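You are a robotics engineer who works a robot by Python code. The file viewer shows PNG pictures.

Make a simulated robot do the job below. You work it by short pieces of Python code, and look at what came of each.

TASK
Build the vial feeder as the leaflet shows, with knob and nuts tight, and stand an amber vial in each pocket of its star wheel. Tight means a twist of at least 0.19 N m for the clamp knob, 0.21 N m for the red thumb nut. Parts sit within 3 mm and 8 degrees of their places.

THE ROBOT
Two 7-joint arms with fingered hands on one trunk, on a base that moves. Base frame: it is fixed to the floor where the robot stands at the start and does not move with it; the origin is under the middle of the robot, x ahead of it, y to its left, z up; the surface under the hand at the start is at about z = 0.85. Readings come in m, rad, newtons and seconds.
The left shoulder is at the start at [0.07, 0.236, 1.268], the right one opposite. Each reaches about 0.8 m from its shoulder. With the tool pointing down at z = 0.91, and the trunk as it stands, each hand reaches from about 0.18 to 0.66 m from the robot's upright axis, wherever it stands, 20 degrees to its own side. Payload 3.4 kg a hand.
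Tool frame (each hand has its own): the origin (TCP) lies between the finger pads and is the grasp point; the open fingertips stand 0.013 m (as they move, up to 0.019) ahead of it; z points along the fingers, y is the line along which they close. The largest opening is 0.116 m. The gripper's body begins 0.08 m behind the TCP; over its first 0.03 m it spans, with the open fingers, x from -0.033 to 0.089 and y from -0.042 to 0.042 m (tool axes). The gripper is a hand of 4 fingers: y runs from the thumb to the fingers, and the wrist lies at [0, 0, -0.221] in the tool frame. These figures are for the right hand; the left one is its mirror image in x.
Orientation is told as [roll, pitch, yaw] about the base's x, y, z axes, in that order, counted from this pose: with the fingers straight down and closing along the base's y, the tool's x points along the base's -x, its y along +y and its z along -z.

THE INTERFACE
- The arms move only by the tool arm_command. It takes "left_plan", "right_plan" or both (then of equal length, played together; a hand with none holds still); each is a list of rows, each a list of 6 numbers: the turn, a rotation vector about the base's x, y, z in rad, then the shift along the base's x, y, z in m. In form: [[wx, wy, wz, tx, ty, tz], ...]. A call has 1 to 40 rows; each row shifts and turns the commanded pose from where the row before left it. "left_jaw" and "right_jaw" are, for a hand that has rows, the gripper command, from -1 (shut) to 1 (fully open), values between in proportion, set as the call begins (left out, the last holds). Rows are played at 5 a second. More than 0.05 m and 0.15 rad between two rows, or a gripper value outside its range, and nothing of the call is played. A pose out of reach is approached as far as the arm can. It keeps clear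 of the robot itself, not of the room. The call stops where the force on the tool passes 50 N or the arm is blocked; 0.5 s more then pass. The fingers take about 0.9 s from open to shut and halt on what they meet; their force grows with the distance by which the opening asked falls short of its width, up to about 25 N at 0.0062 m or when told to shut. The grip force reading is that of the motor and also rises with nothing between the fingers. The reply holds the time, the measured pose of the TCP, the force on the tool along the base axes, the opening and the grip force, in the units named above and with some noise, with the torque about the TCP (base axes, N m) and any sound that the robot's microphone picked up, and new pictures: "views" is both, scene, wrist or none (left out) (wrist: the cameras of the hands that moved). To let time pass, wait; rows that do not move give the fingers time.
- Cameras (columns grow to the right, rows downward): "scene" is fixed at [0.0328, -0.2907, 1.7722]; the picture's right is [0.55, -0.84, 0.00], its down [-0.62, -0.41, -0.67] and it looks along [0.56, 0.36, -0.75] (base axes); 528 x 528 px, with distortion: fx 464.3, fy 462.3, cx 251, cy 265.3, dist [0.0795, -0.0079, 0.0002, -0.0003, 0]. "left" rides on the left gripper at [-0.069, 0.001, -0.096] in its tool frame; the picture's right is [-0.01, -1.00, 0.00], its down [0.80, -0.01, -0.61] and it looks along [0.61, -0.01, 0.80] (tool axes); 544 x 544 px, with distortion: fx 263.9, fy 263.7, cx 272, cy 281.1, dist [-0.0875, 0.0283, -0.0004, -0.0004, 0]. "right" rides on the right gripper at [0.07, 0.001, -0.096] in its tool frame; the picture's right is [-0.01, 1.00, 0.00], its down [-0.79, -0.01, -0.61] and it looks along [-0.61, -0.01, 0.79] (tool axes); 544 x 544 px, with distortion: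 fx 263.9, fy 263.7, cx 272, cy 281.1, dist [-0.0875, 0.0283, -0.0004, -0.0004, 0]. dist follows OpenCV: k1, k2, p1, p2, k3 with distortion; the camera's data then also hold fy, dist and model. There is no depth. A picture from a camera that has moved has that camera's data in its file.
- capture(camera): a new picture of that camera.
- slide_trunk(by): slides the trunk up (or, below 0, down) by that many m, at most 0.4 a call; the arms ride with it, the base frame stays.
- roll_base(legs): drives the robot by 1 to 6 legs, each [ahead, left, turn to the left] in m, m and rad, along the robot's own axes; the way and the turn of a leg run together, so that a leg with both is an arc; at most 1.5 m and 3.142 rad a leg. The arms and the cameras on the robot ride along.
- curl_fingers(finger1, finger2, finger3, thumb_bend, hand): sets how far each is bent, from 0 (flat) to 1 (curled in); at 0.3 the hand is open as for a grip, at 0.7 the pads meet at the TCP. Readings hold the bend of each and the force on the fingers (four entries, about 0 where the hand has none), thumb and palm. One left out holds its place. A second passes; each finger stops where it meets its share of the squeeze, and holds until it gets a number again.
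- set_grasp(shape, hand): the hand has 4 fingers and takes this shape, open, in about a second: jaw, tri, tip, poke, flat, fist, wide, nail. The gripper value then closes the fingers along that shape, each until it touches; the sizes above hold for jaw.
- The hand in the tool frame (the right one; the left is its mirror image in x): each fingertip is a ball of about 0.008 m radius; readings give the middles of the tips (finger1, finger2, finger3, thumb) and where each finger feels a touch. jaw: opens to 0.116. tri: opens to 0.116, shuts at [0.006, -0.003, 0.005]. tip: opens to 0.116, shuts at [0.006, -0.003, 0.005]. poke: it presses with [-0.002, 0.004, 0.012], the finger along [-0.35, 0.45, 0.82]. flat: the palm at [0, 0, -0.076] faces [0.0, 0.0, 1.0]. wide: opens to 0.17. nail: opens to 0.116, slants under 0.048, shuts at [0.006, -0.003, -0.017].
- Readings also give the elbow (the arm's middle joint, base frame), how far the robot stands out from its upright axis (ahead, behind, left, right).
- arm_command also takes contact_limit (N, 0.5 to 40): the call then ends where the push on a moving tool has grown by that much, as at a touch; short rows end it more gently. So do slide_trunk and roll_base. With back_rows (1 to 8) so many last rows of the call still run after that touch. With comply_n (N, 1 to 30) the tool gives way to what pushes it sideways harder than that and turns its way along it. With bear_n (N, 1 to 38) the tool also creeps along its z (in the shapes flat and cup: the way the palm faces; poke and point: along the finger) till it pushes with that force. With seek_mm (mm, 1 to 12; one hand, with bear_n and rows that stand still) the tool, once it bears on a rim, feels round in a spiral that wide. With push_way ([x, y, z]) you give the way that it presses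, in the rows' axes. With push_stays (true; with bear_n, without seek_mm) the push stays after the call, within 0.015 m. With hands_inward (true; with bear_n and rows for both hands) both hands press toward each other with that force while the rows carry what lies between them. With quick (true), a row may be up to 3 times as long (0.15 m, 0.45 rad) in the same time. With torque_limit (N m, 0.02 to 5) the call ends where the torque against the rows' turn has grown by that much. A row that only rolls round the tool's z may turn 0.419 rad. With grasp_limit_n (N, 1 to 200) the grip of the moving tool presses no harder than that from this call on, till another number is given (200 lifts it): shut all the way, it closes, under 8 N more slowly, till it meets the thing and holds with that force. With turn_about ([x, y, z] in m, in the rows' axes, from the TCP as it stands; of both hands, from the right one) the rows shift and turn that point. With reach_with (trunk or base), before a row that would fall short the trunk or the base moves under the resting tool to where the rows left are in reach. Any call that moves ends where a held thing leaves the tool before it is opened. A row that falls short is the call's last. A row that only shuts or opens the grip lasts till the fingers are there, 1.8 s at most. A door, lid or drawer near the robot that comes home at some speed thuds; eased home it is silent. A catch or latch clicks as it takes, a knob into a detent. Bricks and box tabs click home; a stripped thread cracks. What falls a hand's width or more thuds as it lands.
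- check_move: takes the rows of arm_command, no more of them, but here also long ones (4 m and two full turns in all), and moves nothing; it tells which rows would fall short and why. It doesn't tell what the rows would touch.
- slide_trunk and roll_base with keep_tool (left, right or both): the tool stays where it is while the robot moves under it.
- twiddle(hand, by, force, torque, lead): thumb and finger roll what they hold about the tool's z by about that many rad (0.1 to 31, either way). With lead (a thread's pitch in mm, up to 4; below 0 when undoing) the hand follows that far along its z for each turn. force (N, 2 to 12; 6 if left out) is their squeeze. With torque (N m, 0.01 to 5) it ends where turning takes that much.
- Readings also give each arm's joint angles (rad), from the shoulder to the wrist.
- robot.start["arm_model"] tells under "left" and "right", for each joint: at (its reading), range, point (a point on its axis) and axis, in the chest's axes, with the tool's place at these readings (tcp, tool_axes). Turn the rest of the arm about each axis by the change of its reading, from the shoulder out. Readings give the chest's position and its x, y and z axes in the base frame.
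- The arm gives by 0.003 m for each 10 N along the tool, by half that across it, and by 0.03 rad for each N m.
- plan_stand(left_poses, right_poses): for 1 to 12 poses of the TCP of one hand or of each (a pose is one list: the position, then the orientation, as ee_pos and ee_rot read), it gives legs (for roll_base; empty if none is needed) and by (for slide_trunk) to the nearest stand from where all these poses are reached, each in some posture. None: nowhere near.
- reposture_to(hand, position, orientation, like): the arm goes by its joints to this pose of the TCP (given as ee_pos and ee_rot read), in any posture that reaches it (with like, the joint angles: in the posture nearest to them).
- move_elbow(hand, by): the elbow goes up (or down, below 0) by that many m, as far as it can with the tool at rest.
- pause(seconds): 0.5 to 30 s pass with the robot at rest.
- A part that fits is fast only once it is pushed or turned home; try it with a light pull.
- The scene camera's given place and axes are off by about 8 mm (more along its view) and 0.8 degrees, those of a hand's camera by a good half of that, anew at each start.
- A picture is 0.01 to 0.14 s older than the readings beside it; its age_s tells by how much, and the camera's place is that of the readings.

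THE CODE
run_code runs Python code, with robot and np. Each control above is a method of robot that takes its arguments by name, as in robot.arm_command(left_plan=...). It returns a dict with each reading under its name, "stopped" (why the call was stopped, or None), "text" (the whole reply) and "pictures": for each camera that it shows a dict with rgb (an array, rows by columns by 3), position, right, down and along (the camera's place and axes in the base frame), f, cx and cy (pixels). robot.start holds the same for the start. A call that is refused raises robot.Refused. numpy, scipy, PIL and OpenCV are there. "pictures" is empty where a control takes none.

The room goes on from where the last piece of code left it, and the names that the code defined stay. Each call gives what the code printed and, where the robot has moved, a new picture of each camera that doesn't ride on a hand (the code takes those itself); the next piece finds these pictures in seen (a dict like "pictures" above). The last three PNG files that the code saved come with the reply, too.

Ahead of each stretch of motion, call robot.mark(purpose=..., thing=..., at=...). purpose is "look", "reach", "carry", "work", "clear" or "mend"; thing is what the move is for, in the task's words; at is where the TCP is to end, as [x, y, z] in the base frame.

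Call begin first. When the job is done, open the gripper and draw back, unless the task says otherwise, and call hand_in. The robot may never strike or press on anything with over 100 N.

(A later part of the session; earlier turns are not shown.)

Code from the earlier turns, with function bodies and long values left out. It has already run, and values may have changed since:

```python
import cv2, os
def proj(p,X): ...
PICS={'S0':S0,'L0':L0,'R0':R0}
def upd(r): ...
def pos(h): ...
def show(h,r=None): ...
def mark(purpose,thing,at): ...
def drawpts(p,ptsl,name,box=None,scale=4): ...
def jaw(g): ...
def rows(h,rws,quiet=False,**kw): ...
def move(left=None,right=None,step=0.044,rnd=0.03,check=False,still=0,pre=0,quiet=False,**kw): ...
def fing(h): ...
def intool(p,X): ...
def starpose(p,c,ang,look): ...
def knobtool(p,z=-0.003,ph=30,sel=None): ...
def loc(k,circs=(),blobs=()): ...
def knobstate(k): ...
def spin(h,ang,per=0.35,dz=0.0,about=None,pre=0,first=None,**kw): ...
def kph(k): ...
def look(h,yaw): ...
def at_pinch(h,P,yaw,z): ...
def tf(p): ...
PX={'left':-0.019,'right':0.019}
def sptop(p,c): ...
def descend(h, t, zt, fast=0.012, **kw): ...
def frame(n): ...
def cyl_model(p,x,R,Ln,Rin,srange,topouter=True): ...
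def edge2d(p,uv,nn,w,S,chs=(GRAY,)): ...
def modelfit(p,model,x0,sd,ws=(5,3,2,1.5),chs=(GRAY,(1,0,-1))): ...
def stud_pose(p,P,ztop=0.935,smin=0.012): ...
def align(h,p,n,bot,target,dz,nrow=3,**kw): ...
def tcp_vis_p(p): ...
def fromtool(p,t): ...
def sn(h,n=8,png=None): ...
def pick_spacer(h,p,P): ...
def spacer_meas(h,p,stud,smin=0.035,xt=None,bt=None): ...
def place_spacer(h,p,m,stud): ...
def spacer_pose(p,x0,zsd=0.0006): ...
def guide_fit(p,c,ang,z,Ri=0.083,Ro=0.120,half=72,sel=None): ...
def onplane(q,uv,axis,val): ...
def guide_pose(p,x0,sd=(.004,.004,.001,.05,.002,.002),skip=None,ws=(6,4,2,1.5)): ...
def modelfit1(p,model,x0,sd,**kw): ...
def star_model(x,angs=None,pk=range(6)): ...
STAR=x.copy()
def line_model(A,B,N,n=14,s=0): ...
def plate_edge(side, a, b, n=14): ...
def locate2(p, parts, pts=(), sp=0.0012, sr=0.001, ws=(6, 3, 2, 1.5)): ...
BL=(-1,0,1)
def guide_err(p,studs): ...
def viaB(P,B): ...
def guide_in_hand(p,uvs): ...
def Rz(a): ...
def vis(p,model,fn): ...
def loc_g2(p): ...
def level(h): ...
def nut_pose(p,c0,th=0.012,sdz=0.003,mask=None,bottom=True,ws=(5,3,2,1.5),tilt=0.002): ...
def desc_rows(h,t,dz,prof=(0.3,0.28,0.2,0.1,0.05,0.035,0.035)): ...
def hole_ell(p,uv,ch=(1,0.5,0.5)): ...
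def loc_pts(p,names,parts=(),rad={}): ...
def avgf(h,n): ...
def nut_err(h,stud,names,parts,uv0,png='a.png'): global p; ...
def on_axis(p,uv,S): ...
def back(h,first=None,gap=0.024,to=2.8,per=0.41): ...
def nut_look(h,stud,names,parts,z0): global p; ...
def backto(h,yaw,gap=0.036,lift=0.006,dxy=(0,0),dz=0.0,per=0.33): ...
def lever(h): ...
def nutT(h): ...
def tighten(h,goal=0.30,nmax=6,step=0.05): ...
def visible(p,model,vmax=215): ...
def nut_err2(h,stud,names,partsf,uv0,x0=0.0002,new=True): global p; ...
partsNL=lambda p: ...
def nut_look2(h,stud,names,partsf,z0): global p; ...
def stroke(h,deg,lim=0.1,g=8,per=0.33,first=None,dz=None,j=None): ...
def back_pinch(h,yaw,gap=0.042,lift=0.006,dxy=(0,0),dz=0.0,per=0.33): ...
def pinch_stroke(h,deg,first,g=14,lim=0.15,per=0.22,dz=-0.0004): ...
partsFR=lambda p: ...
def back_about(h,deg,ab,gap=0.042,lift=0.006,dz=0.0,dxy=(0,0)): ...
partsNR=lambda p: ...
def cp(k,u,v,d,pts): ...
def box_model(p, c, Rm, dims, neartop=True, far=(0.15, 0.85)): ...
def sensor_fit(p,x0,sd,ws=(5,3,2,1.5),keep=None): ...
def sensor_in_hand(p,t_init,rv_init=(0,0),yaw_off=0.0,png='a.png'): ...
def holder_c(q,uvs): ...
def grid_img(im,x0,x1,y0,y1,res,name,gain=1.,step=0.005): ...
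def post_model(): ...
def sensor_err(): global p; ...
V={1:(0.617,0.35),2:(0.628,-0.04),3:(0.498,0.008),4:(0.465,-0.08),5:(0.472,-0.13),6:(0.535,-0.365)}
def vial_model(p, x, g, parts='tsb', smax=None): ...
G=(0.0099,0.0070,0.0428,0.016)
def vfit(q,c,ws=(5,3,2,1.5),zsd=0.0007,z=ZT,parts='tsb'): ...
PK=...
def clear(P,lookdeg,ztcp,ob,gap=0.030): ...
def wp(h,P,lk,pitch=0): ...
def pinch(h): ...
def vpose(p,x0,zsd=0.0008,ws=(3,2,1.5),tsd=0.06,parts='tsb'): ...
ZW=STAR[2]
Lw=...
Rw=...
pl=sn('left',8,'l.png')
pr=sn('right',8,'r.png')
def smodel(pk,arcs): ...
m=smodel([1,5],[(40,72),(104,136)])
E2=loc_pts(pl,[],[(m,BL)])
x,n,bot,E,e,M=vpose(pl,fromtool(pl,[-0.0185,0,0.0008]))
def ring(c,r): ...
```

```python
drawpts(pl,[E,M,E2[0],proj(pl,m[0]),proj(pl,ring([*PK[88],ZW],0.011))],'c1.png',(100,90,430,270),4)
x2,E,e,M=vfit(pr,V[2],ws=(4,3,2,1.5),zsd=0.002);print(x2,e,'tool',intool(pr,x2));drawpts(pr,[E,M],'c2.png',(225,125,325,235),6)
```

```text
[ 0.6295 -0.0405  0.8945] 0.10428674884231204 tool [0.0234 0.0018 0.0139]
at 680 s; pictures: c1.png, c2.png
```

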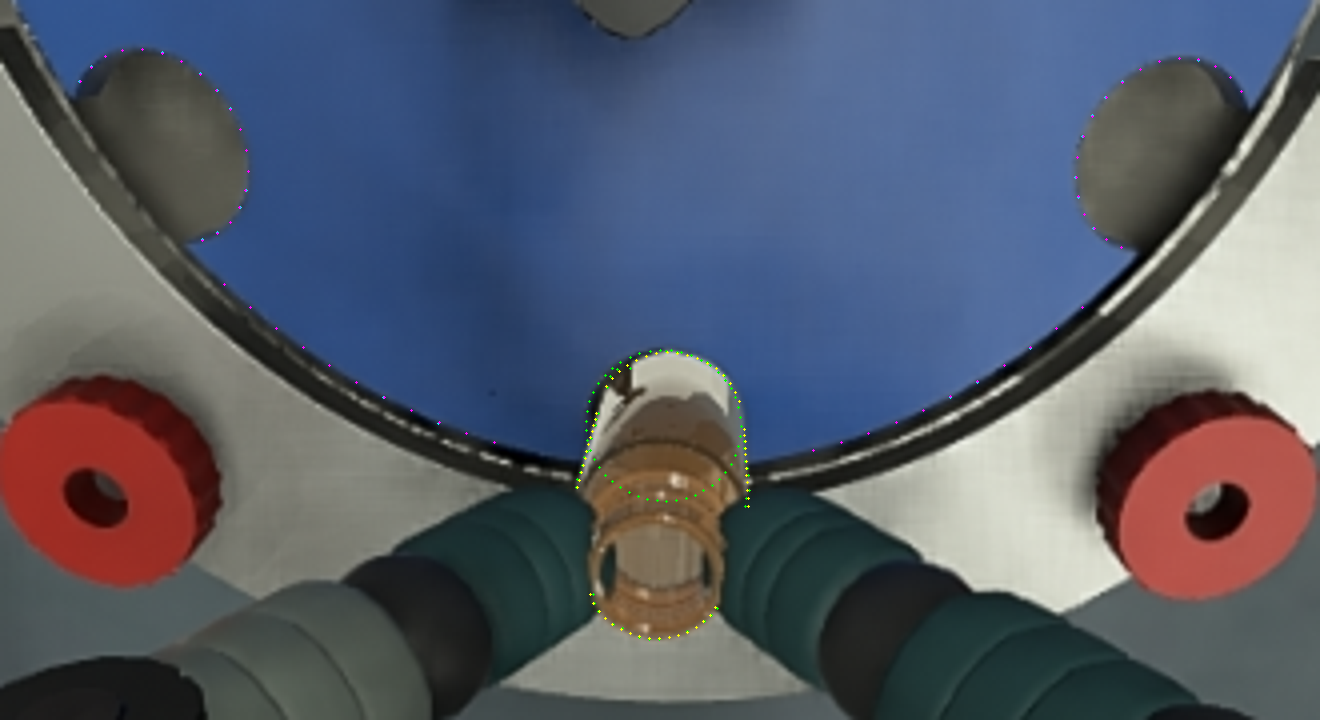

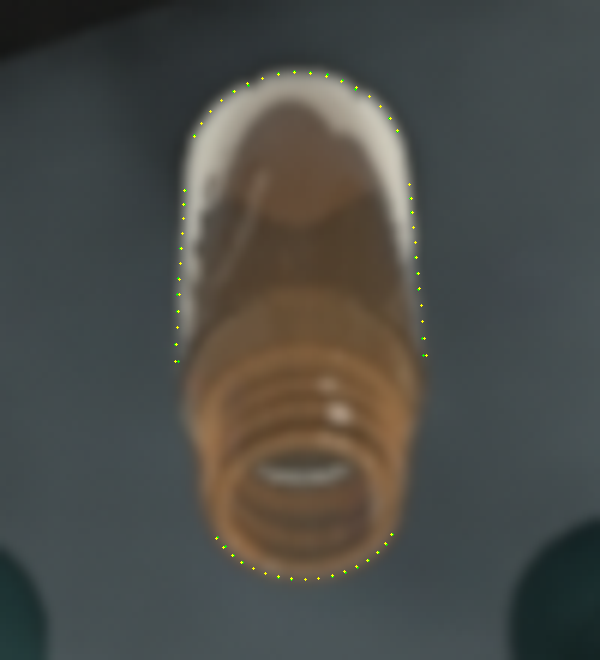

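```python
def corr_rows(p,n,bot,target,dz,nrow=4,k=1.0):
    t0,_=tcp_vis_p(p);w=k*np.array([n[1],-n[0],0]);d=np.r_[np.array(target[:2])-bot[:2],0]+np.cross(w,t0-bot)
    print('tilt',np.round(np.degrees(w),2),'shift',np.round(d,4))
    lat=np.r_[0.6,0.4,np.zeros(nrow-2)];ver=np.r_[np.ones(nrow-1),0.4];ver/=ver.sum()
    return [[float(a) for a in np.r_[w*l,d*l+[0,0,dz*v]]] for l,v in zip(lat,ver)]
def pick_rows(p,top,depth=0.004):
    h=p['h'];d=np.array(top)-[0,0,depth]-fromtool(p,[PX[h],0,0.0042]);print('pick',np.round(d,4))
    return [[0.,0.,0.,float(d[0]*l),float(d[1]*l),float(d[2]*v)] for l,v in zip((0.8,0.2,0,0),(0.4,0.35,0.18,0.07))]
rl=corr_rows(pl,n,bot,PK[88],-0.0042,k=0.8);rr=pick_rows(pr,x2-[0,0.0003,0.0004])
mark('carry','amber vial',pos('left')+np.sum(rl,0)[3:])
r=upd(robot.arm_command(left_plan=rl,right_plan=rr,right_jaw=jaw(0.026)));show('left');show('right')
pl=sn('left',8);pr=sn('right',8)
E2=loc_pts(pl,[],[(m,BL)])
x,n,bot,E,e,M=vpose(pl,fromtool(pl,[-0.0185,0,0.0008]));print(x,np.degrees(x[3:]),e,'top',intool(pl,x[:3]),'bot',intool(pl,bot),bot,'err',PK[88]-bot[:2])
drawpts(pl,[E,M,E2[0],proj(pl,ring([*PK[88],ZW],0.011))],'c1.png',(205,155,325,265),7)
x2,E,e,M=vfit(pr,fromtool(pr,[0.019,0,0.004])+[0,0,0.004],ws=(4,3,2,1.5),zsd=0.001);print(x2,e,'rel pinch',x2-fromtool(pr,[0.019,0,0.0042]));drawpts(pr,[E,M],'c2.png',(205,135,345,265),6);fing('right')
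```

```text
tilt [ 0.14 -1.02  0.  ] shift [0.0003 0.0028 0.0001]
pick [-0.0019 -0.0005 -0.0151]
left pos [0.5769, 0.2555, 0.9732] rot [  0.92   0.46 -92.19] F [-0.4, 0.5, -0.4] T [0.01, 0.02, 0.0] gap 0.0056 grip 4.7 q [1.063, 0.756, -1.674, 2.164, 0.986, -1.419, 1.161] stopped None t 681.3
right pos [0.6331, -0.027, 0.9018] rot [ -0.06 -20.05  70.02] F [-0.2, 0.0, -0.2] T [-0.01, 0.05, 0.01] gap 0.0255 grip 0.2 q [0.602, 1.194, -1.559, 2.201, -2.581, 0.787, 1.923] stopped None t 681.3
L223 tcp by cam [0.5773 0.2535 0.9743] [  0.93   0.33 -92.15] reading [0.5769 0.2555 0.9732]
R224 tcp by cam [ 0.635  -0.0262  0.8991] [ -0.03 -19.95  69.9 ] reading [ 0.6331 -0.027   0.9018]
locate2 [ 0.15  0.93 -0.43 -0.11 -0.05 -0.04] n 58 res 0.08 [] tcp [0.5774 0.2544 0.9739]
[0.577  0.2368 0.9723 0.003  0.0091] [0.1712 0.5217] 0.16699255414673944 top [-0.0176  0.0003  0.0014] bot [-0.0183 -0.0006  0.0442] [0.5769 0.2364 0.9296] err [ 0.0005 -0.0017]
[ 0.6302 -0.0407  0.8934] 0.11847622271700853 rel pinch [0.0008 0.001  0.0047]
right tips [[0.0196, 0.021, 0.0054], [-0.0196, 0.0208, 0.005], [-0.019, -0.0212, 0.0052], [0.0173, -0.021, 0.004]] f [0.0, 0.0, 0.0, 0.1, 0.0, 0.0]
at 681 s; pictures: scene, c1.png, c2.png
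```

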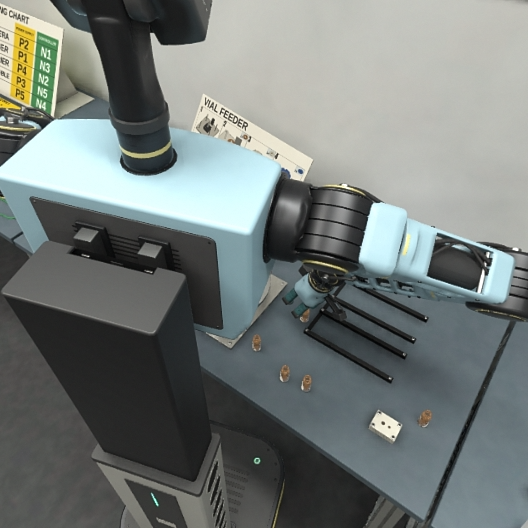

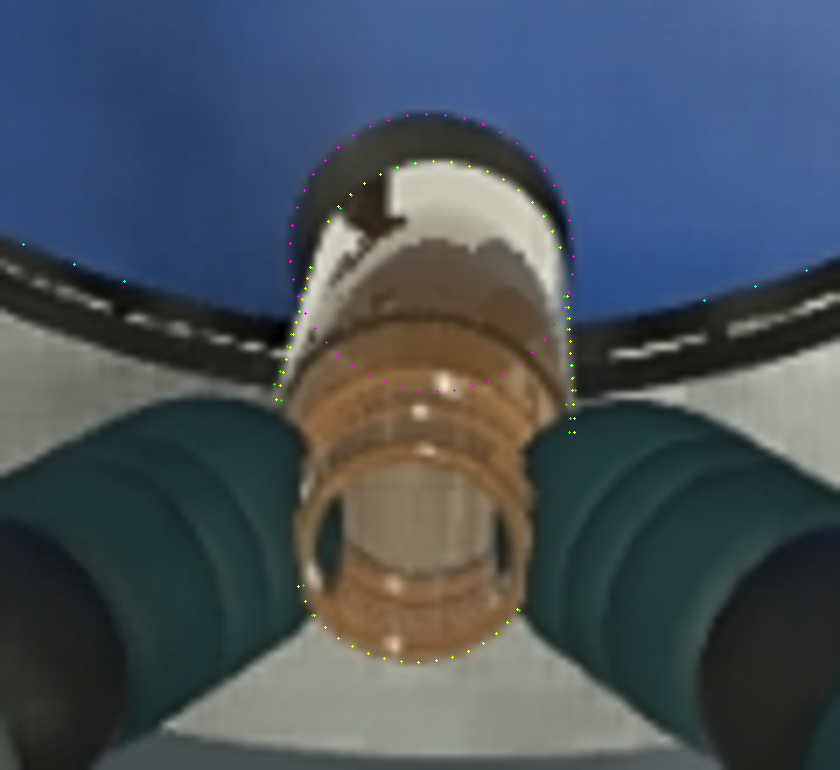

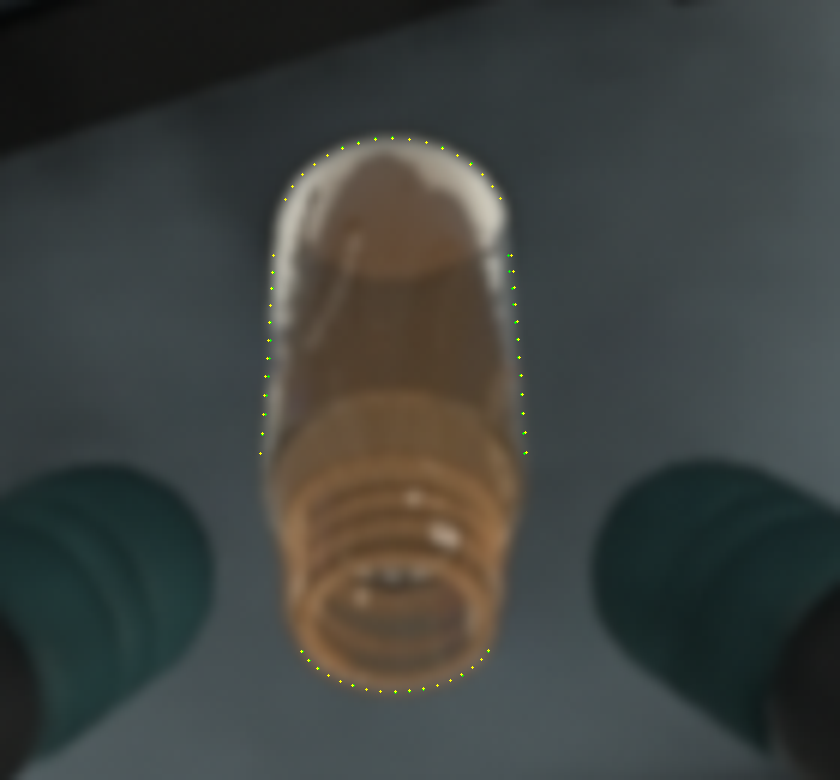

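```python
mark('carry','amber vial',pos('left')+[0.0004,-0.0015,-0.001])
Z=[0.]*6
r=upd(robot.arm_command(left_plan=[[0,0,0,0.0004,-0.0015,-0.0005],[0,0,0,0,0,-0.0005],Z,Z,Z],right_plan=[[0,0,0,0.0005,0.0008,0.0003],Z,Z,Z,Z],right_jaw=-1,grasp_limit_n=5));show('left');show('right');fing('right')
pl=sn('left',8);pr=sn('right',8)
E2=loc_pts(pl,[],[(m,BL)])
x,n,bot,E,e,M=vpose(pl,fromtool(pl,[-0.0185,0,0.0008]));print(x,np.degrees(x[3:]),e,'top',intool(pl,x[:3]),'bot',intool(pl,bot),bot,'err',PK[88]-bot[:2])
drawpts(pl,[E,M,E2[0],proj(pl,ring([*PK[88],ZW],0.011))],'c1.png',(205,155,325,265),7)
x2,n2,bot2,E,e,M=vpose(pr,fromtool(pr,[0.019,0,0.004])+[0,0,0.004],tsd=0.03);print(x2,np.degrees(x2[3:]),e,'top',intool(pr,x2[:3]),'bot',intool(pr,bot2),bot2);drawpts(pr,[E,M],'c2.png',(205,135,345,265),6)
```

```text
left pos [0.5779, 0.2536, 0.972] rot [  1.03   0.46 -92.19] F [-0.2, 0.0, -0.1] T [-0.03, 0.02, 0.01] gap 0.0056 grip 4.9 q [1.059, 0.745, -1.676, 2.155, 0.983, -1.417, 1.162] stopped None t 682.9
right pos [0.6345, -0.0251, 0.9011] rot [ -0.11 -19.94  70.07] F [0.4, -0.2, 0.1] T [-0.01, -0.01, -0.01] gap 0.0068 grip 5.2 q [0.604, 1.192, -1.555, 2.203, -2.578, 0.792, 1.922] stopped None t 682.9
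right tips [[0.0191, 0.0127, 0.005], [-0.0195, 0.0061, 0.0034], [-0.0184, -0.0056, 0.0039], [0.0175, -0.0114, 0.0042]] f [4.7, 0.0, 0.1, 0.0, 4.8, 0.0]
L225 tcp by cam [0.5776 0.2524 0.9721] [  0.95   0.48 -92.22] reading [0.5779 0.2536 0.972 ]
R226 tcp by cam [ 0.6352 -0.0262  0.9012] [  0.01 -20.05  70.06] reading [ 0.6345 -0.0251  0.9011]
locate2 [ 0.69  0.03 -0.26 -0.26 -0.12  0.64] n 58 res 0.09 [] tcp [0.5782 0.2524 0.9718]
[ 0.5778  0.2347  0.9703 -0.      0.0082] [-0.0022  0.4707] 0.19707116410489559 top [-0.0177  0.0002  0.0013] bot [-0.0184 -0.0005  0.0441] [0.5778 0.2344 0.9275] err [-0.0004  0.0003]
[ 0.6296 -0.0384  0.8942 -0.0073  0.061 ] [-0.4197  3.4959] 0.09322925870855393 top [0.015  0.0011 0.002 ] bot [ 0.0318 -0.0001  0.0413] [ 0.63   -0.041   0.8515]
at 683 s; pictures: scene, c1.png, c2.png
```

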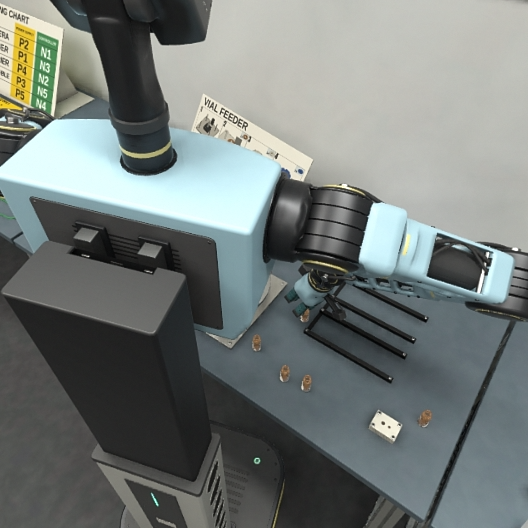

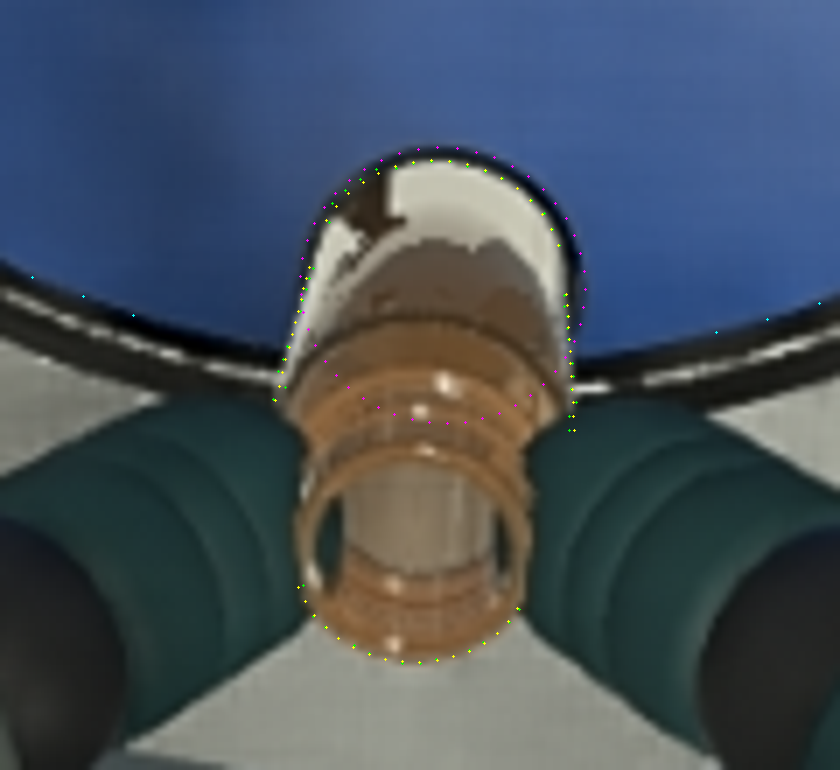

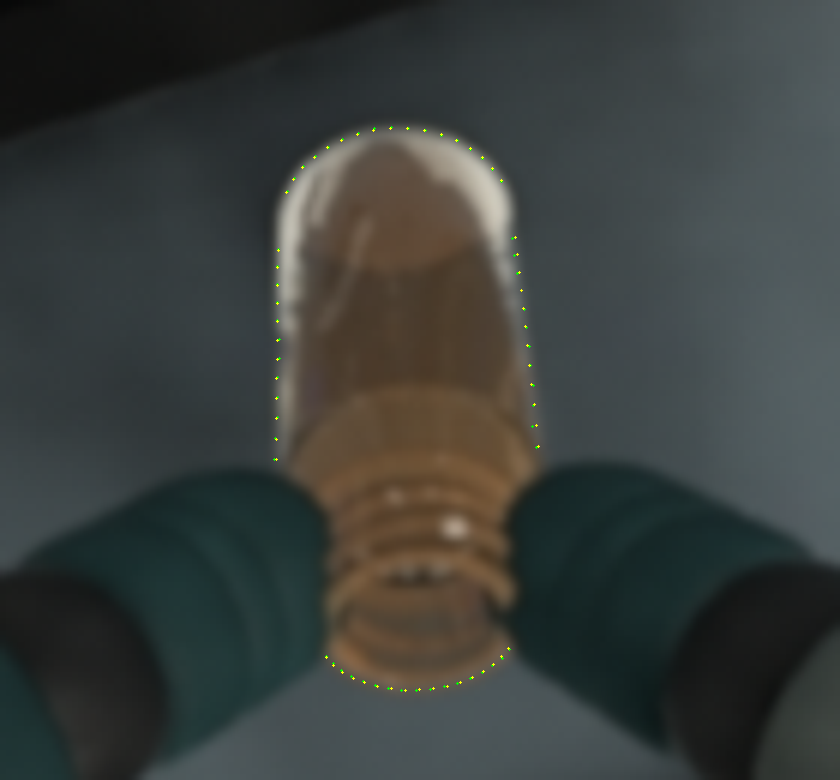

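```python
mark('carry','amber vial',pos('left')+[0,0,-0.022])
r=rows('left',[[-0.0002,0.0001,-0.004]]+[[0,0,-0.005]]*3+[[0,0,-0.002]]*2+[[0,0,-0.001]],contact_limit=1.5);fing('left')
pl=sn('left',8)
E2=loc_pts(pl,[],[(m,BL)])
x,n,bot,E,e,M=vpose(pl,fromtool(pl,[-0.0185,0,0.0008]),parts='t');print(x,'top',intool(pl,x[:3]))
drawpts(pl,[E,M,E2[0],proj(pl,ring([*PK[88],ZW],0.011))],'c1.png',(205,155,325,265),7)
```

```text
left pos [0.5767, 0.2535, 0.9482] rot [  1.03   0.46 -92.19] F [-0.1, -0.3, 0.4] T [0.01, -0.02, -0.02] gap 0.0056 grip 5.2 q [1.019, 0.73, -1.7, 2.1, 0.934, -1.372, 1.15] stopped None t 684.9
  > left joints allow a turn about the tool's z of: [4.538, -2.967]
  > stops so far: 1, the hardest at 54 N
left tips [[-0.0187, 0.0119, 0.0049], [0.019, 0.006, 0.0043], [0.018, -0.0053, 0.0044], [-0.0189, -0.0123, 0.0052]] f [4.9, 0.0, 0.1, 0.0, 4.9, 0.0]
L227 tcp by cam [0.5775 0.2524 0.9476] [  0.93   0.46 -92.27] reading [0.5767 0.2535 0.9482]
locate2 [ 0.71  0.68  0.43 -0.14 -0.26  1.18] n 58 res 0.10 [] tcp [0.5782 0.2531 0.948 ]
[0.5777 0.2351 0.9471 0.001  0.0122] top [-0.018   0.0002  0.0007]
at 685 s; pictures: scene, c1.png
```

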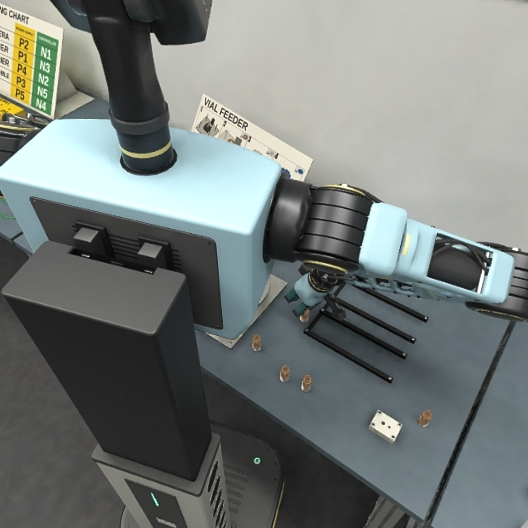

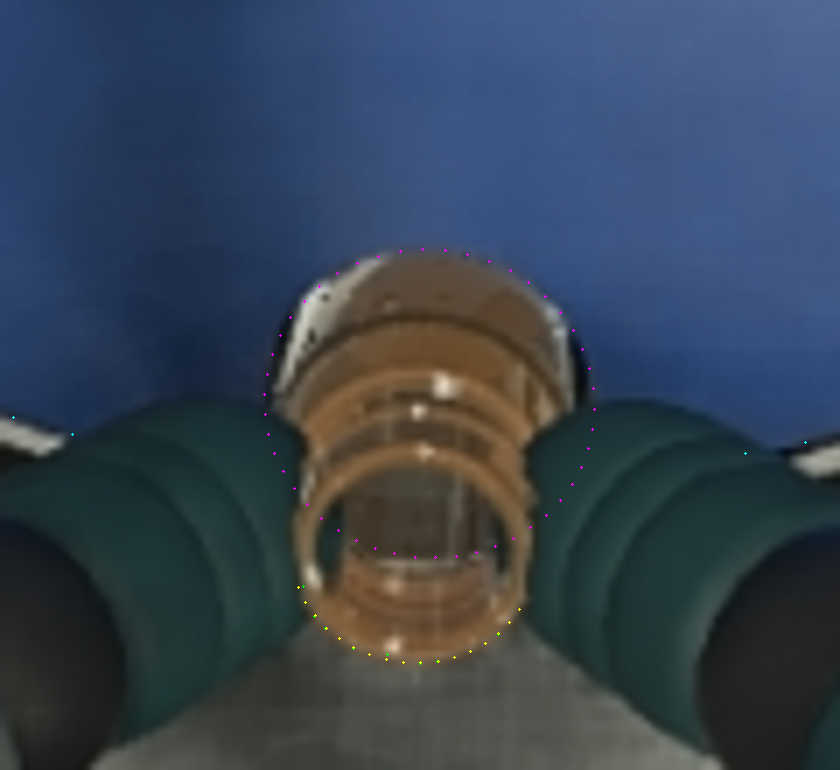

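```python
r=rows('left',[[0,0,-0.001],[0,0,-0.001],[0,0,0],[0,0,0]],contact_limit=1.2);fing('left');print(r.get('left_mean force'))
```

```text
left pos [0.5762, 0.2538, 0.948] rot [  0.92   0.46 -92.19] F [0.0, -0.6, 0.4] T [0.0, 0.01, -0.01] gap 0.0056 grip 4.8 q [1.018, 0.733, -1.7, 2.101, 0.932, -1.372, 1.15] stopped stopped in row 3 (left hand): the force on the tool changed by as much as was asked; the commanded pose now lies on the row's line, as far along as the tool got t 686.0
  > left joints allow a turn about the tool's z of: [4.538, -2.967]
  > stops so far: 1, the hardest at 54 N
  > stopped in row 3 (left hand): the force on the tool changed by as much as was asked; the commanded pose now lies on the row's line, as far along as the tool got
left tips [[-0.0187, 0.0119, 0.0049], [0.019, 0.006, 0.0043], [0.018, -0.0053, 0.0044], [-0.0189, -0.0123, 0.0052]] f [4.9, 0.0, 0.0, 0.0, 4.9, 0.0]
None
at 686 s; pictures: scene
```

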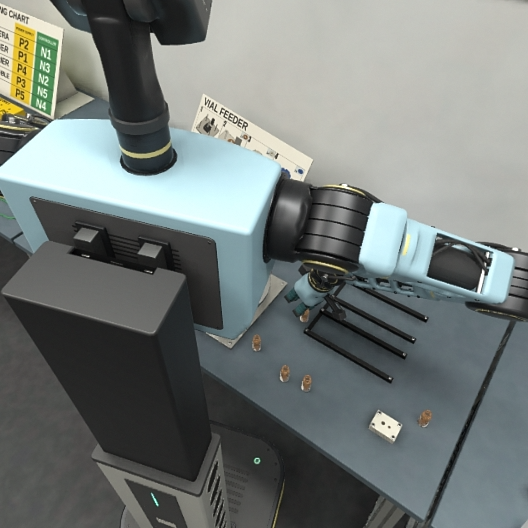

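```python
pR=pinch('right');pl0=pos('left')
mark('clear','amber vial',[0.56,0.42,1.03])
r=rows('left',[[0,0,0],[0,0,0.0005]],jaw=jaw(0.028),quiet=True);fing('left')
Lw=[[pl0[0],pl0[1],0.99,-92],[0.572,0.30,1.025,-92],[0.56,0.43,1.03,-92]]
Rw=[wp('right',[pR[0],pR[1],0.92],70,20),wp('right',[pR[0]+0.004,pR[1]+0.012,0.965],70,20),wp('right',[0.638,0.015,0.998],70,20),wp('right',[0.64,0.15,0.998],66,20),wp('right',[PK[28][0],PK[28][1]-0.004,0.985],64,20),wp('right',[PK[28][0],PK[28][1],0.9725],64,20)]
mark('carry','amber vial',Rw[-1][:3])
r=move(left=Lw,right=Rw,step=0.026,rnd=0.02,still=1);fing('right')
pr=sn('right',8,'r.png')
```

```text
left tips [[-0.0193, 0.0219, 0.0048], [0.0193, 0.0219, 0.0043], [0.0191, -0.0226, 0.0052], [-0.019, -0.0215, 0.0051]] f [0.1, 0.1, 0.0, 0.0, 0.0, 0.1]
left pos [0.5605, 0.4298, 1.0301] rot [ -0.17  -0.06 -92.19] F [0.4, 0.2, 1.1] T [0.0, 0.02, -0.03] gap 0.0271 grip 0.1 q [1.127, 1.351, -1.506, 2.238, 1.264, -1.346, 0.604] stopped None t 691.8
right pos [0.6471, 0.2106, 0.983] rot [  0.17 -20.28  63.83] F [-0.3, 0.3, -1.2] T [-0.02, -0.03, -0.03] gap 0.0057 grip 4.9 q [0.845, 0.386, -1.456, 1.922, -2.473, 1.346, 2.227] stopped None t 691.8
  > left joints allow a turn about the tool's z of: [3.491, -2.269]
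  > right joints allow a turn about the tool's z of: [1.222, -6.283]
  > stops so far: 1, the hardest at 54 N
right tips [[0.0191, 0.0127, 0.005], [-0.0195, 0.0061, 0.0034], [-0.0184, -0.0056, 0.0039], [0.0178, -0.0107, 0.0037]] f [4.9, 0.0, 0.1, 0.1, 4.9, 0.0]
R228 tcp by cam [0.6479 0.2088 0.9831] [  0.09 -20.27  63.79] reading [0.6471 0.2106 0.983 ]
at 692 s; pictures: scene, r.png
```

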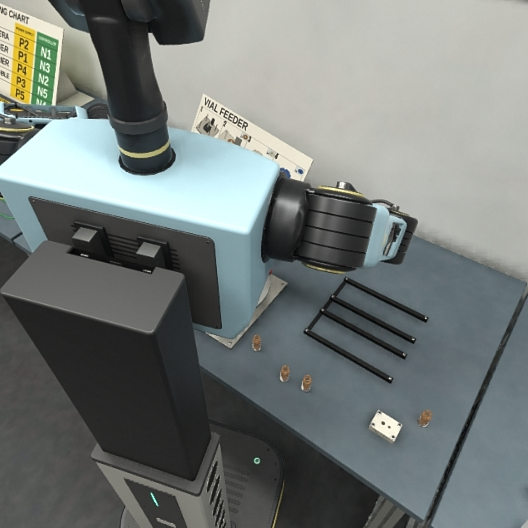

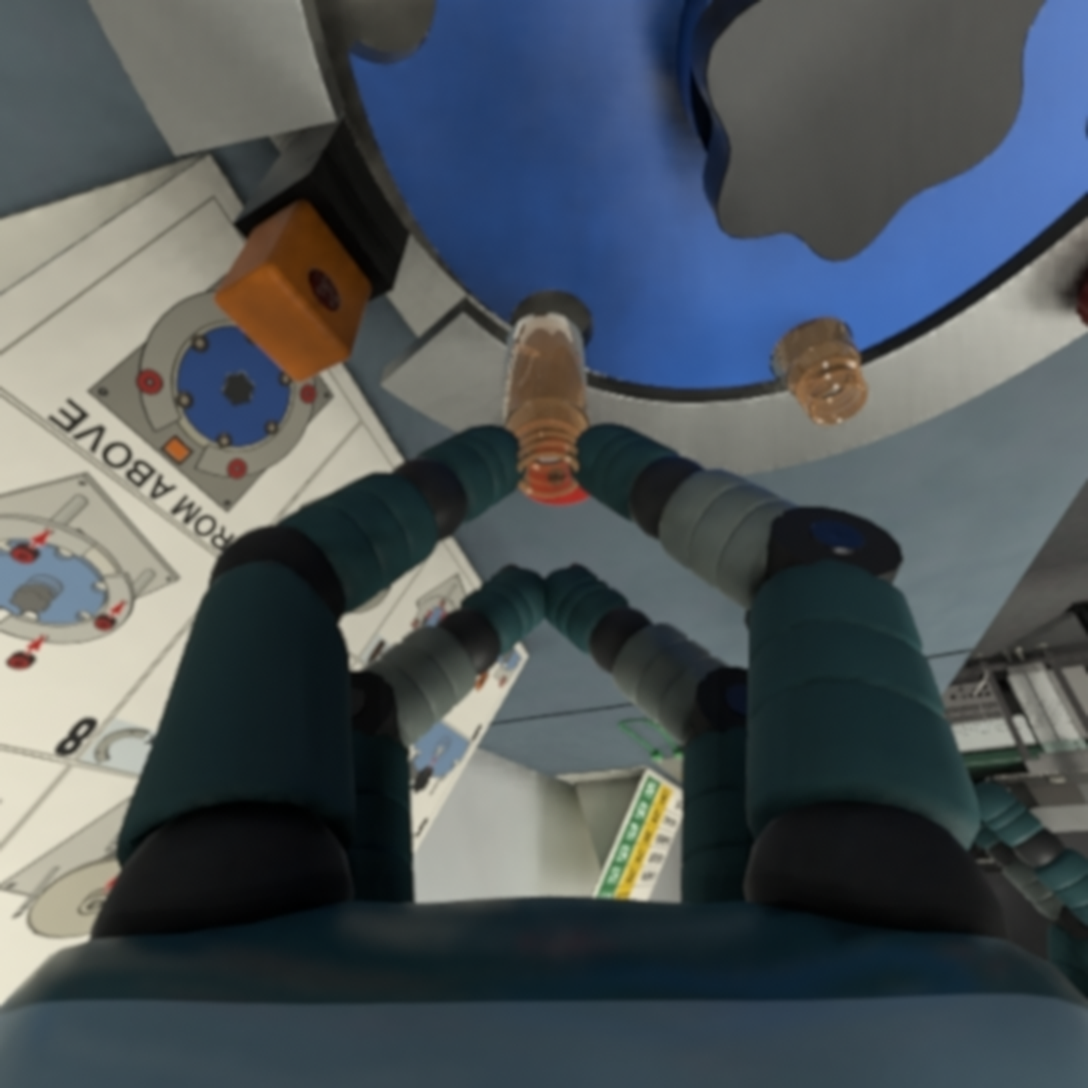

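```python
def occl(p,model,vial_top,vial_bot,extra_pts=(),pad=3):
    C,N,S=model;uv=proj(p,C);k=(uv.min(1)>6)&(uv.max(1)<538)&(uv[:,1]<212)
    for a,b,r in [(vial_top,vial_bot,0.0102)]+list(extra_pts):
        pts=np.vstack([proj(p,ring(a,r)),proj(p,ring(b,r))]).astype('f4');hull=cv2.convexHull(pts)
        k&=np.array([cv2.pointPolygonTest(hull,(float(u),float(v)),True)<-pad for u,v in uv])
    return C[k],N[k],S[k]
PLACED=[88]
def full_model(p,top,bot):
    arcs=[(a+13,a+49) for a in PK]
    m=smodel([k for k in range(6) if (88+60*k)%360 not in PLACED],arcs)
    ex=[(np.r_[PK[a],0.948],np.r_[PK[a],0.927],0.0102) for a in PLACED]+[(np.array([0.5752,0.163,0.962]),np.array([0.5752,0.163,0.927]),0.024)]
    C,N,S=occl(p,m,top,bot,ex)
    # keep edges whose side wall is hidden (facing away from the camera), or seen nearly from above
    v=p['position']-C;v/=np.linalg.norm(v,axis=1)[:,None];k=(v*N).sum(1)<0.15
    return C[k],N[k],S[k]
def hover(h,pk,tt,tb,tsd=0.03,png='c1.png',p=None):
    p=p or sn(h,8)
    m=full_model(p,fromtool(p,tt),fromtool(p,tb));E2=loc_pts(p,[],[(m,BL)])
    top=fromtool(p,tt);n0=top-fromtool(p,tb)
    x,n,bot,E,e,M=vpose(p,np.r_[top,n0[:2]/n0[2]],tsd=tsd,ws=(2.5,2,1.5))
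    print('top',x[:3],'tilt',np.degrees(x[3:]),'res %.2f'%e,'tool top',intool(p,x[:3]),'bot',intool(p,bot),'| foot',bot,'err',PK[pk]-bot[:2])
    drawpts(p,[E,M,E2[0],proj(p,ring([*PK[pk],ZW],0.011))],png,(200,120,350,265),6)
    return p,x,n,bot
TT=np.array([0.016,0.0011,0.0015]);TB=np.array([0.0315,-0.0001,0.0413])
pr,x,n,bot=hover('right',28,TT,TB,p=pr)
mm=full_model(pr,x[:3],bot);drawpts(pr,[proj(pr,mm[0])],'c2.png',(150,0,544,230),3)
```

```text
locate2 [-0.27  1.06  0.58  0.51  0.17 -0.97] n 51 res 0.04 [] tcp [0.6477 0.2099 0.9838]
top [0.6446 0.2075 0.9715] tilt [ 5.0433 13.778 ] res 0.25 tool top [0.0076 0.0017 0.0103] bot [0.0319 0.0005 0.0455] | foot [0.6409 0.1975 0.93  ] err [-0.0023 -0.0009]
at 692 s; pictures: c1.png, c2.png
```

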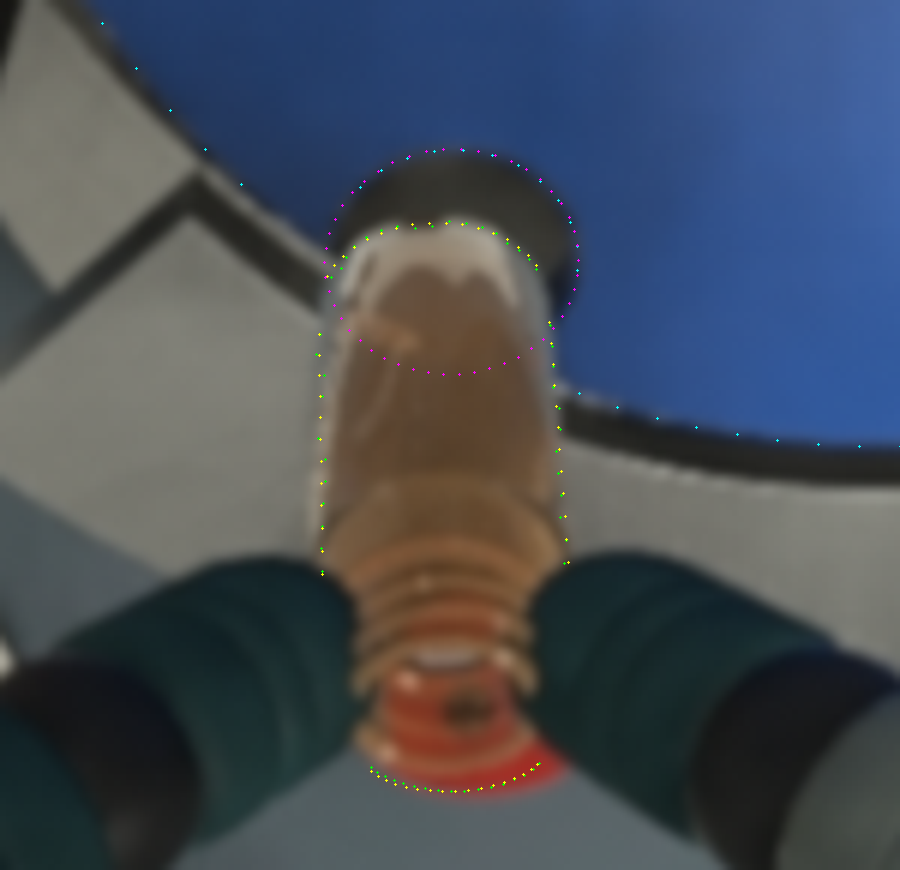

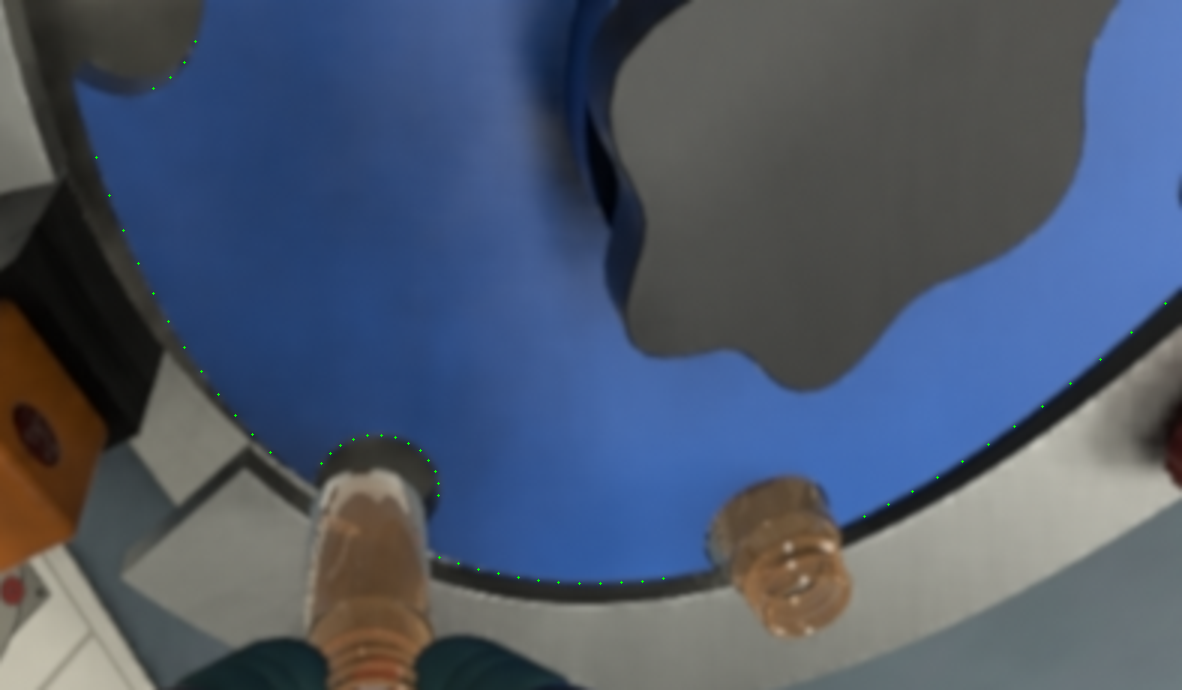

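```python
def foot_fit(p,tt,dzf,x0,ws=(2.5,2,1.5)):
    top=fromtool(p,tt);t0,_=tcp_vis_p(p);zf=t0[2]-dzf;l=p['right']*[1,1,0];l/=np.linalg.norm(l)
    def pose(x):
        tp=top+x[2]*l;bot=np.r_[x[:2],zf];n=tp-bot;n/=np.linalg.norm(n);return np.r_[bot+G[2]*n,n[:2]/n[2]],n,bot
    x,E,e,M=modelfit(p,lambda x:vial_model(p,pose(x)[0],G,'sb'),np.r_[x0[:2],0],np.array([.003,.003,.0005]),ws=ws)
    xx,n,bot=pose(x);return xx,n,bot,E,e,proj(p,vial_model(p,xx,G,'tsb')[0])
def hover(h,pk,tt,tb,dzf,png='c1.png',p=None):
    p=p or sn(h,8)
    m=full_model(p,fromtool(p,tt),fromtool(p,tb));E2=loc_pts(p,[],[(m,BL)])
    x,n,bot,E,e,M=foot_fit(p,tt,dzf,fromtool(p,tb))
    print('top',x[:3],'tilt',np.degrees(x[3:]),'res %.2f'%e,'tool bot',intool(p,bot),'| foot',bot,'err',PK[pk]-bot[:2])
    drawpts(p,[E,M,E2[0],proj(p,ring([*PK[pk],ZW],0.011))],png,(200,120,350,265),6)
    return p,x,n,bot
for k in ['R224','R226']:
    q=PICS[k];x,E,e,M=vfit(q,(0.630,-0.0407),ws=(3,2,1.5),zsd=0.003,z=0.8935);print(k,x,e,tcp_vis_p(q)[0],intool(q,x),intool(q,x-[0,0,G[2]]))
TT=np.array([0.0165,0.0011,0.001]);DZF=0.0497
pr,x,n,bot=hover('right',28,TT,TB,DZF,p=pr)
```

```text
R224 [ 0.6302 -0.0407  0.8934] 0.12166845145696388 [ 0.635  -0.0262  0.8991] [ 0.0163 -0.0004  0.0002] [ 0.0309 -0.0004  0.0404]
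R226 [ 0.6294 -0.0415  0.8959] 0.3341526155641119 [ 0.6352 -0.0262  0.9012] [ 0.0172  0.0002 -0.0007] [0.0319 0.0002 0.0395]
locate2 [-0.29  1.02  0.62  0.52  0.13 -1.11] n 53 res 0.04 [] tcp [0.6477 0.2098 0.9838]
top [0.6404 0.1965 0.9769] tilt [0.0477 0.0101] res 0.27 tool bot [0.0315 0.0006 0.0414] | foot [0.6404 0.1965 0.9341] err [-0.0017  0.0001]
at 692 s; pictures: c1.png
```

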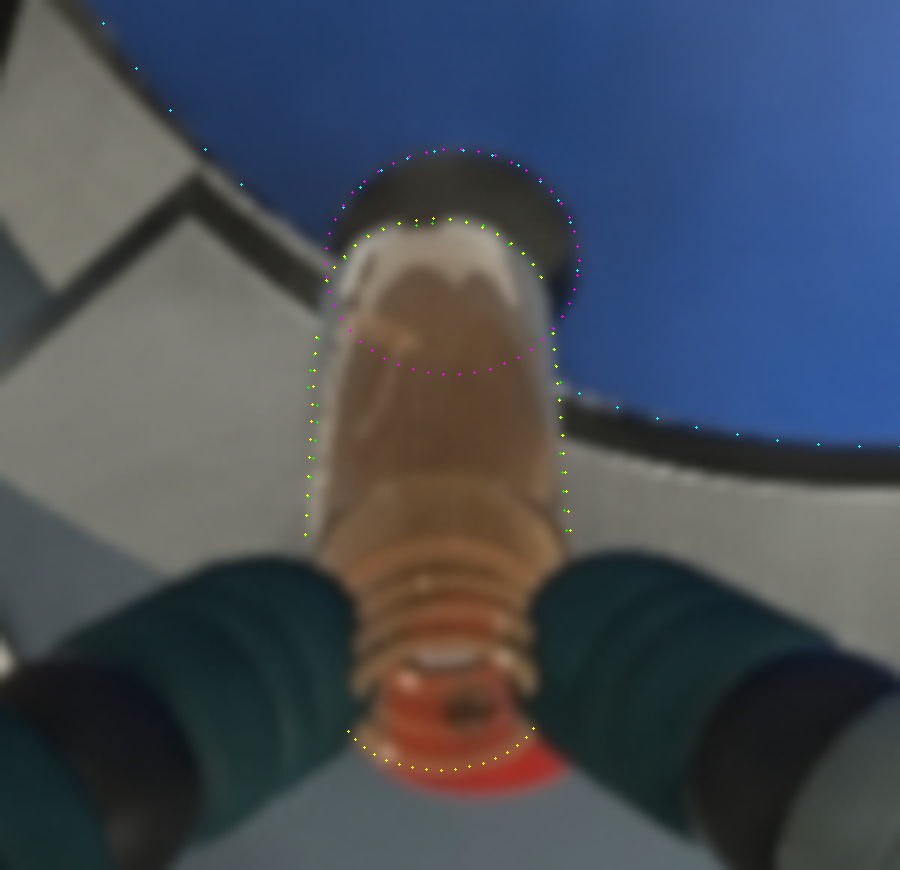

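```python
mark('carry','amber vial',pos('right')+[-0.001,-0.0005,-0.005])
r=rows('right',[[-0.0009,-0.0006,-0.002],[0,0,-0.002],[0,0,-0.001]])
pr,x,n,bot=hover('right',28,TT,TB,DZF)
```

```text
right pos [0.6449, 0.2096, 0.9781] rot [  0.11 -20.28  63.77] F [-0.2, 0.1, 0.7] T [0.03, -0.04, -0.01] gap 0.0069 grip 4.5 q [0.836, 0.387, -1.463, 1.92, -2.484, 1.337, 2.229] stopped None t 692.7
  > right joints allow a turn about the tool's z of: [1.222, -6.283]
  > stops so far: 1, the hardest at 54 N
R229 tcp by cam [0.6442 0.2094 0.9791] [  0.08 -20.2   63.78] reading [0.6449 0.2096 0.9781]
locate2 [ 2.02 -0.82  0.67  0.16 -0.2  -0.46] n 40 res 0.04 [] tcp [0.6462 0.2086 0.9798]
top [0.6377 0.1959 0.9728] tilt [-3.0933  1.484 ] res 0.22 tool bot [ 0.0314 -0.0006  0.0414] | foot [0.64   0.1948 0.9301] err [-0.0014  0.0018]
at 693 s; pictures: scene, c1.png
```

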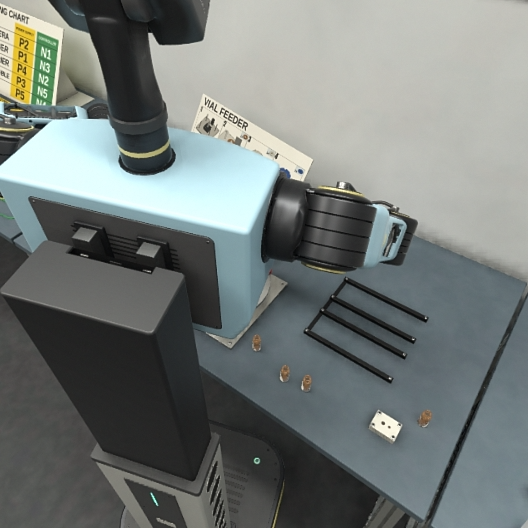

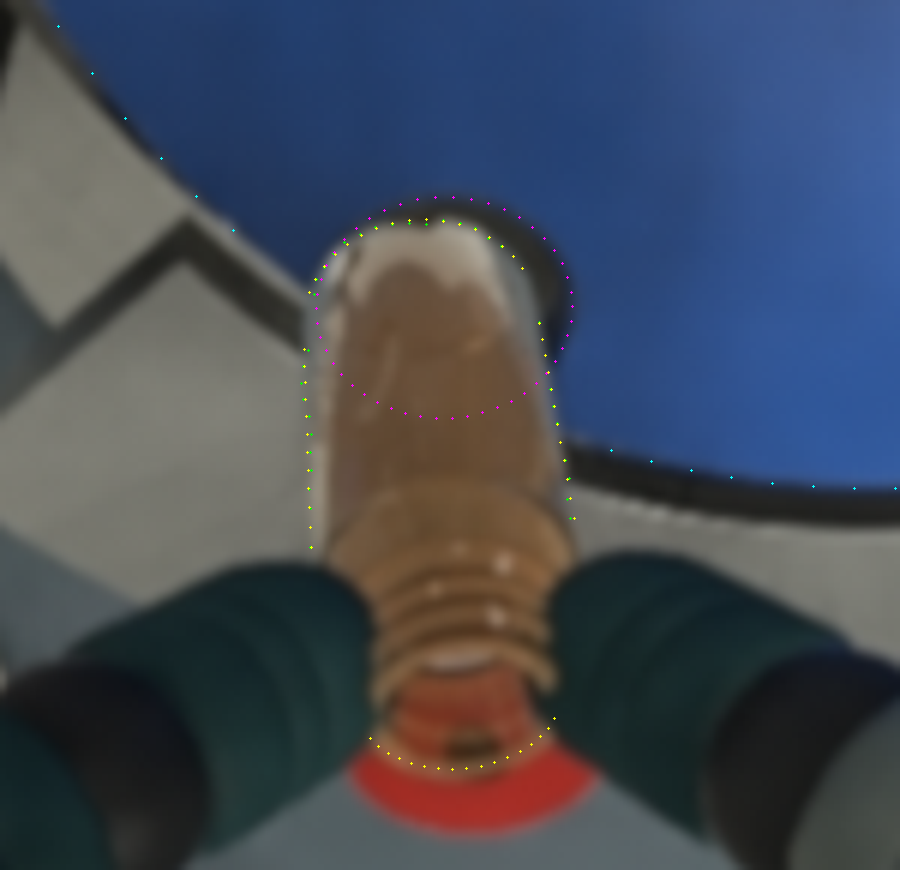

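```python
fing('right')
rr=corr_rows(pr,n,bot,PK[28],-0.001,nrow=3,k=0.8)
mark('carry','amber vial',pos('right')+np.sum(rr,0)[3:])
r=rows('right',rr);fing('right')
TT=np.array([0.0165,0.002,0.001]);TB=intool(pr,bot)
pr,x,n,bot=hover('right',28,TT,TB,DZF)
```

```text
right tips [[0.0195, 0.0136, 0.005], [-0.0195, 0.0061, 0.0034], [-0.0184, -0.0056, 0.0039], [0.0181, -0.0102, 0.0041]] f [4.8, 0.0, 0.0, 0.0, 4.8, 0.1]
tilt [1.19 2.47 0.  ] shift [0.0007 0.0007 0.    ]
right pos [0.6462, 0.2101, 0.9773] rot [  2.92 -20.11  62.85] F [0.3, -0.1, -0.3] T [-0.04, -0.01, -0.02] gap 0.006 grip 4.9 q [0.827, 0.398, -1.442, 1.901, -2.436, 1.302, 2.201] stopped None t 693.7
  > right joints allow a turn about the tool's z of: [1.222, -6.283]
  > stops so far: 1, the hardest at 54 N
right tips [[0.0184, 0.0132, 0.0043], [-0.0195, 0.0061, 0.0034], [-0.0184, -0.0056, 0.0039], [0.0178, -0.0114, 0.004]] f [4.5, 0.1, 0.0, 0.0, 4.4, 0.0]
R230 tcp by cam [0.6449 0.2105 0.9768] [  2.8  -19.93  62.88] reading [0.6462 0.2101 0.9773]
locate2 [ 1.45 -0.24  0.15  0.02  0.01 -3.81] n 48 res 0.05 [] tcp [0.6467 0.2101 0.977 ]
top [0.6381 0.1974 0.9701] tilt [0.2172 0.0561] res 0.26 tool bot [ 0.0313 -0.0001  0.0416] | foot [0.6379 0.1974 0.9273] err [ 0.0007 -0.0008]
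at 694 s; pictures: scene, c1.png
```

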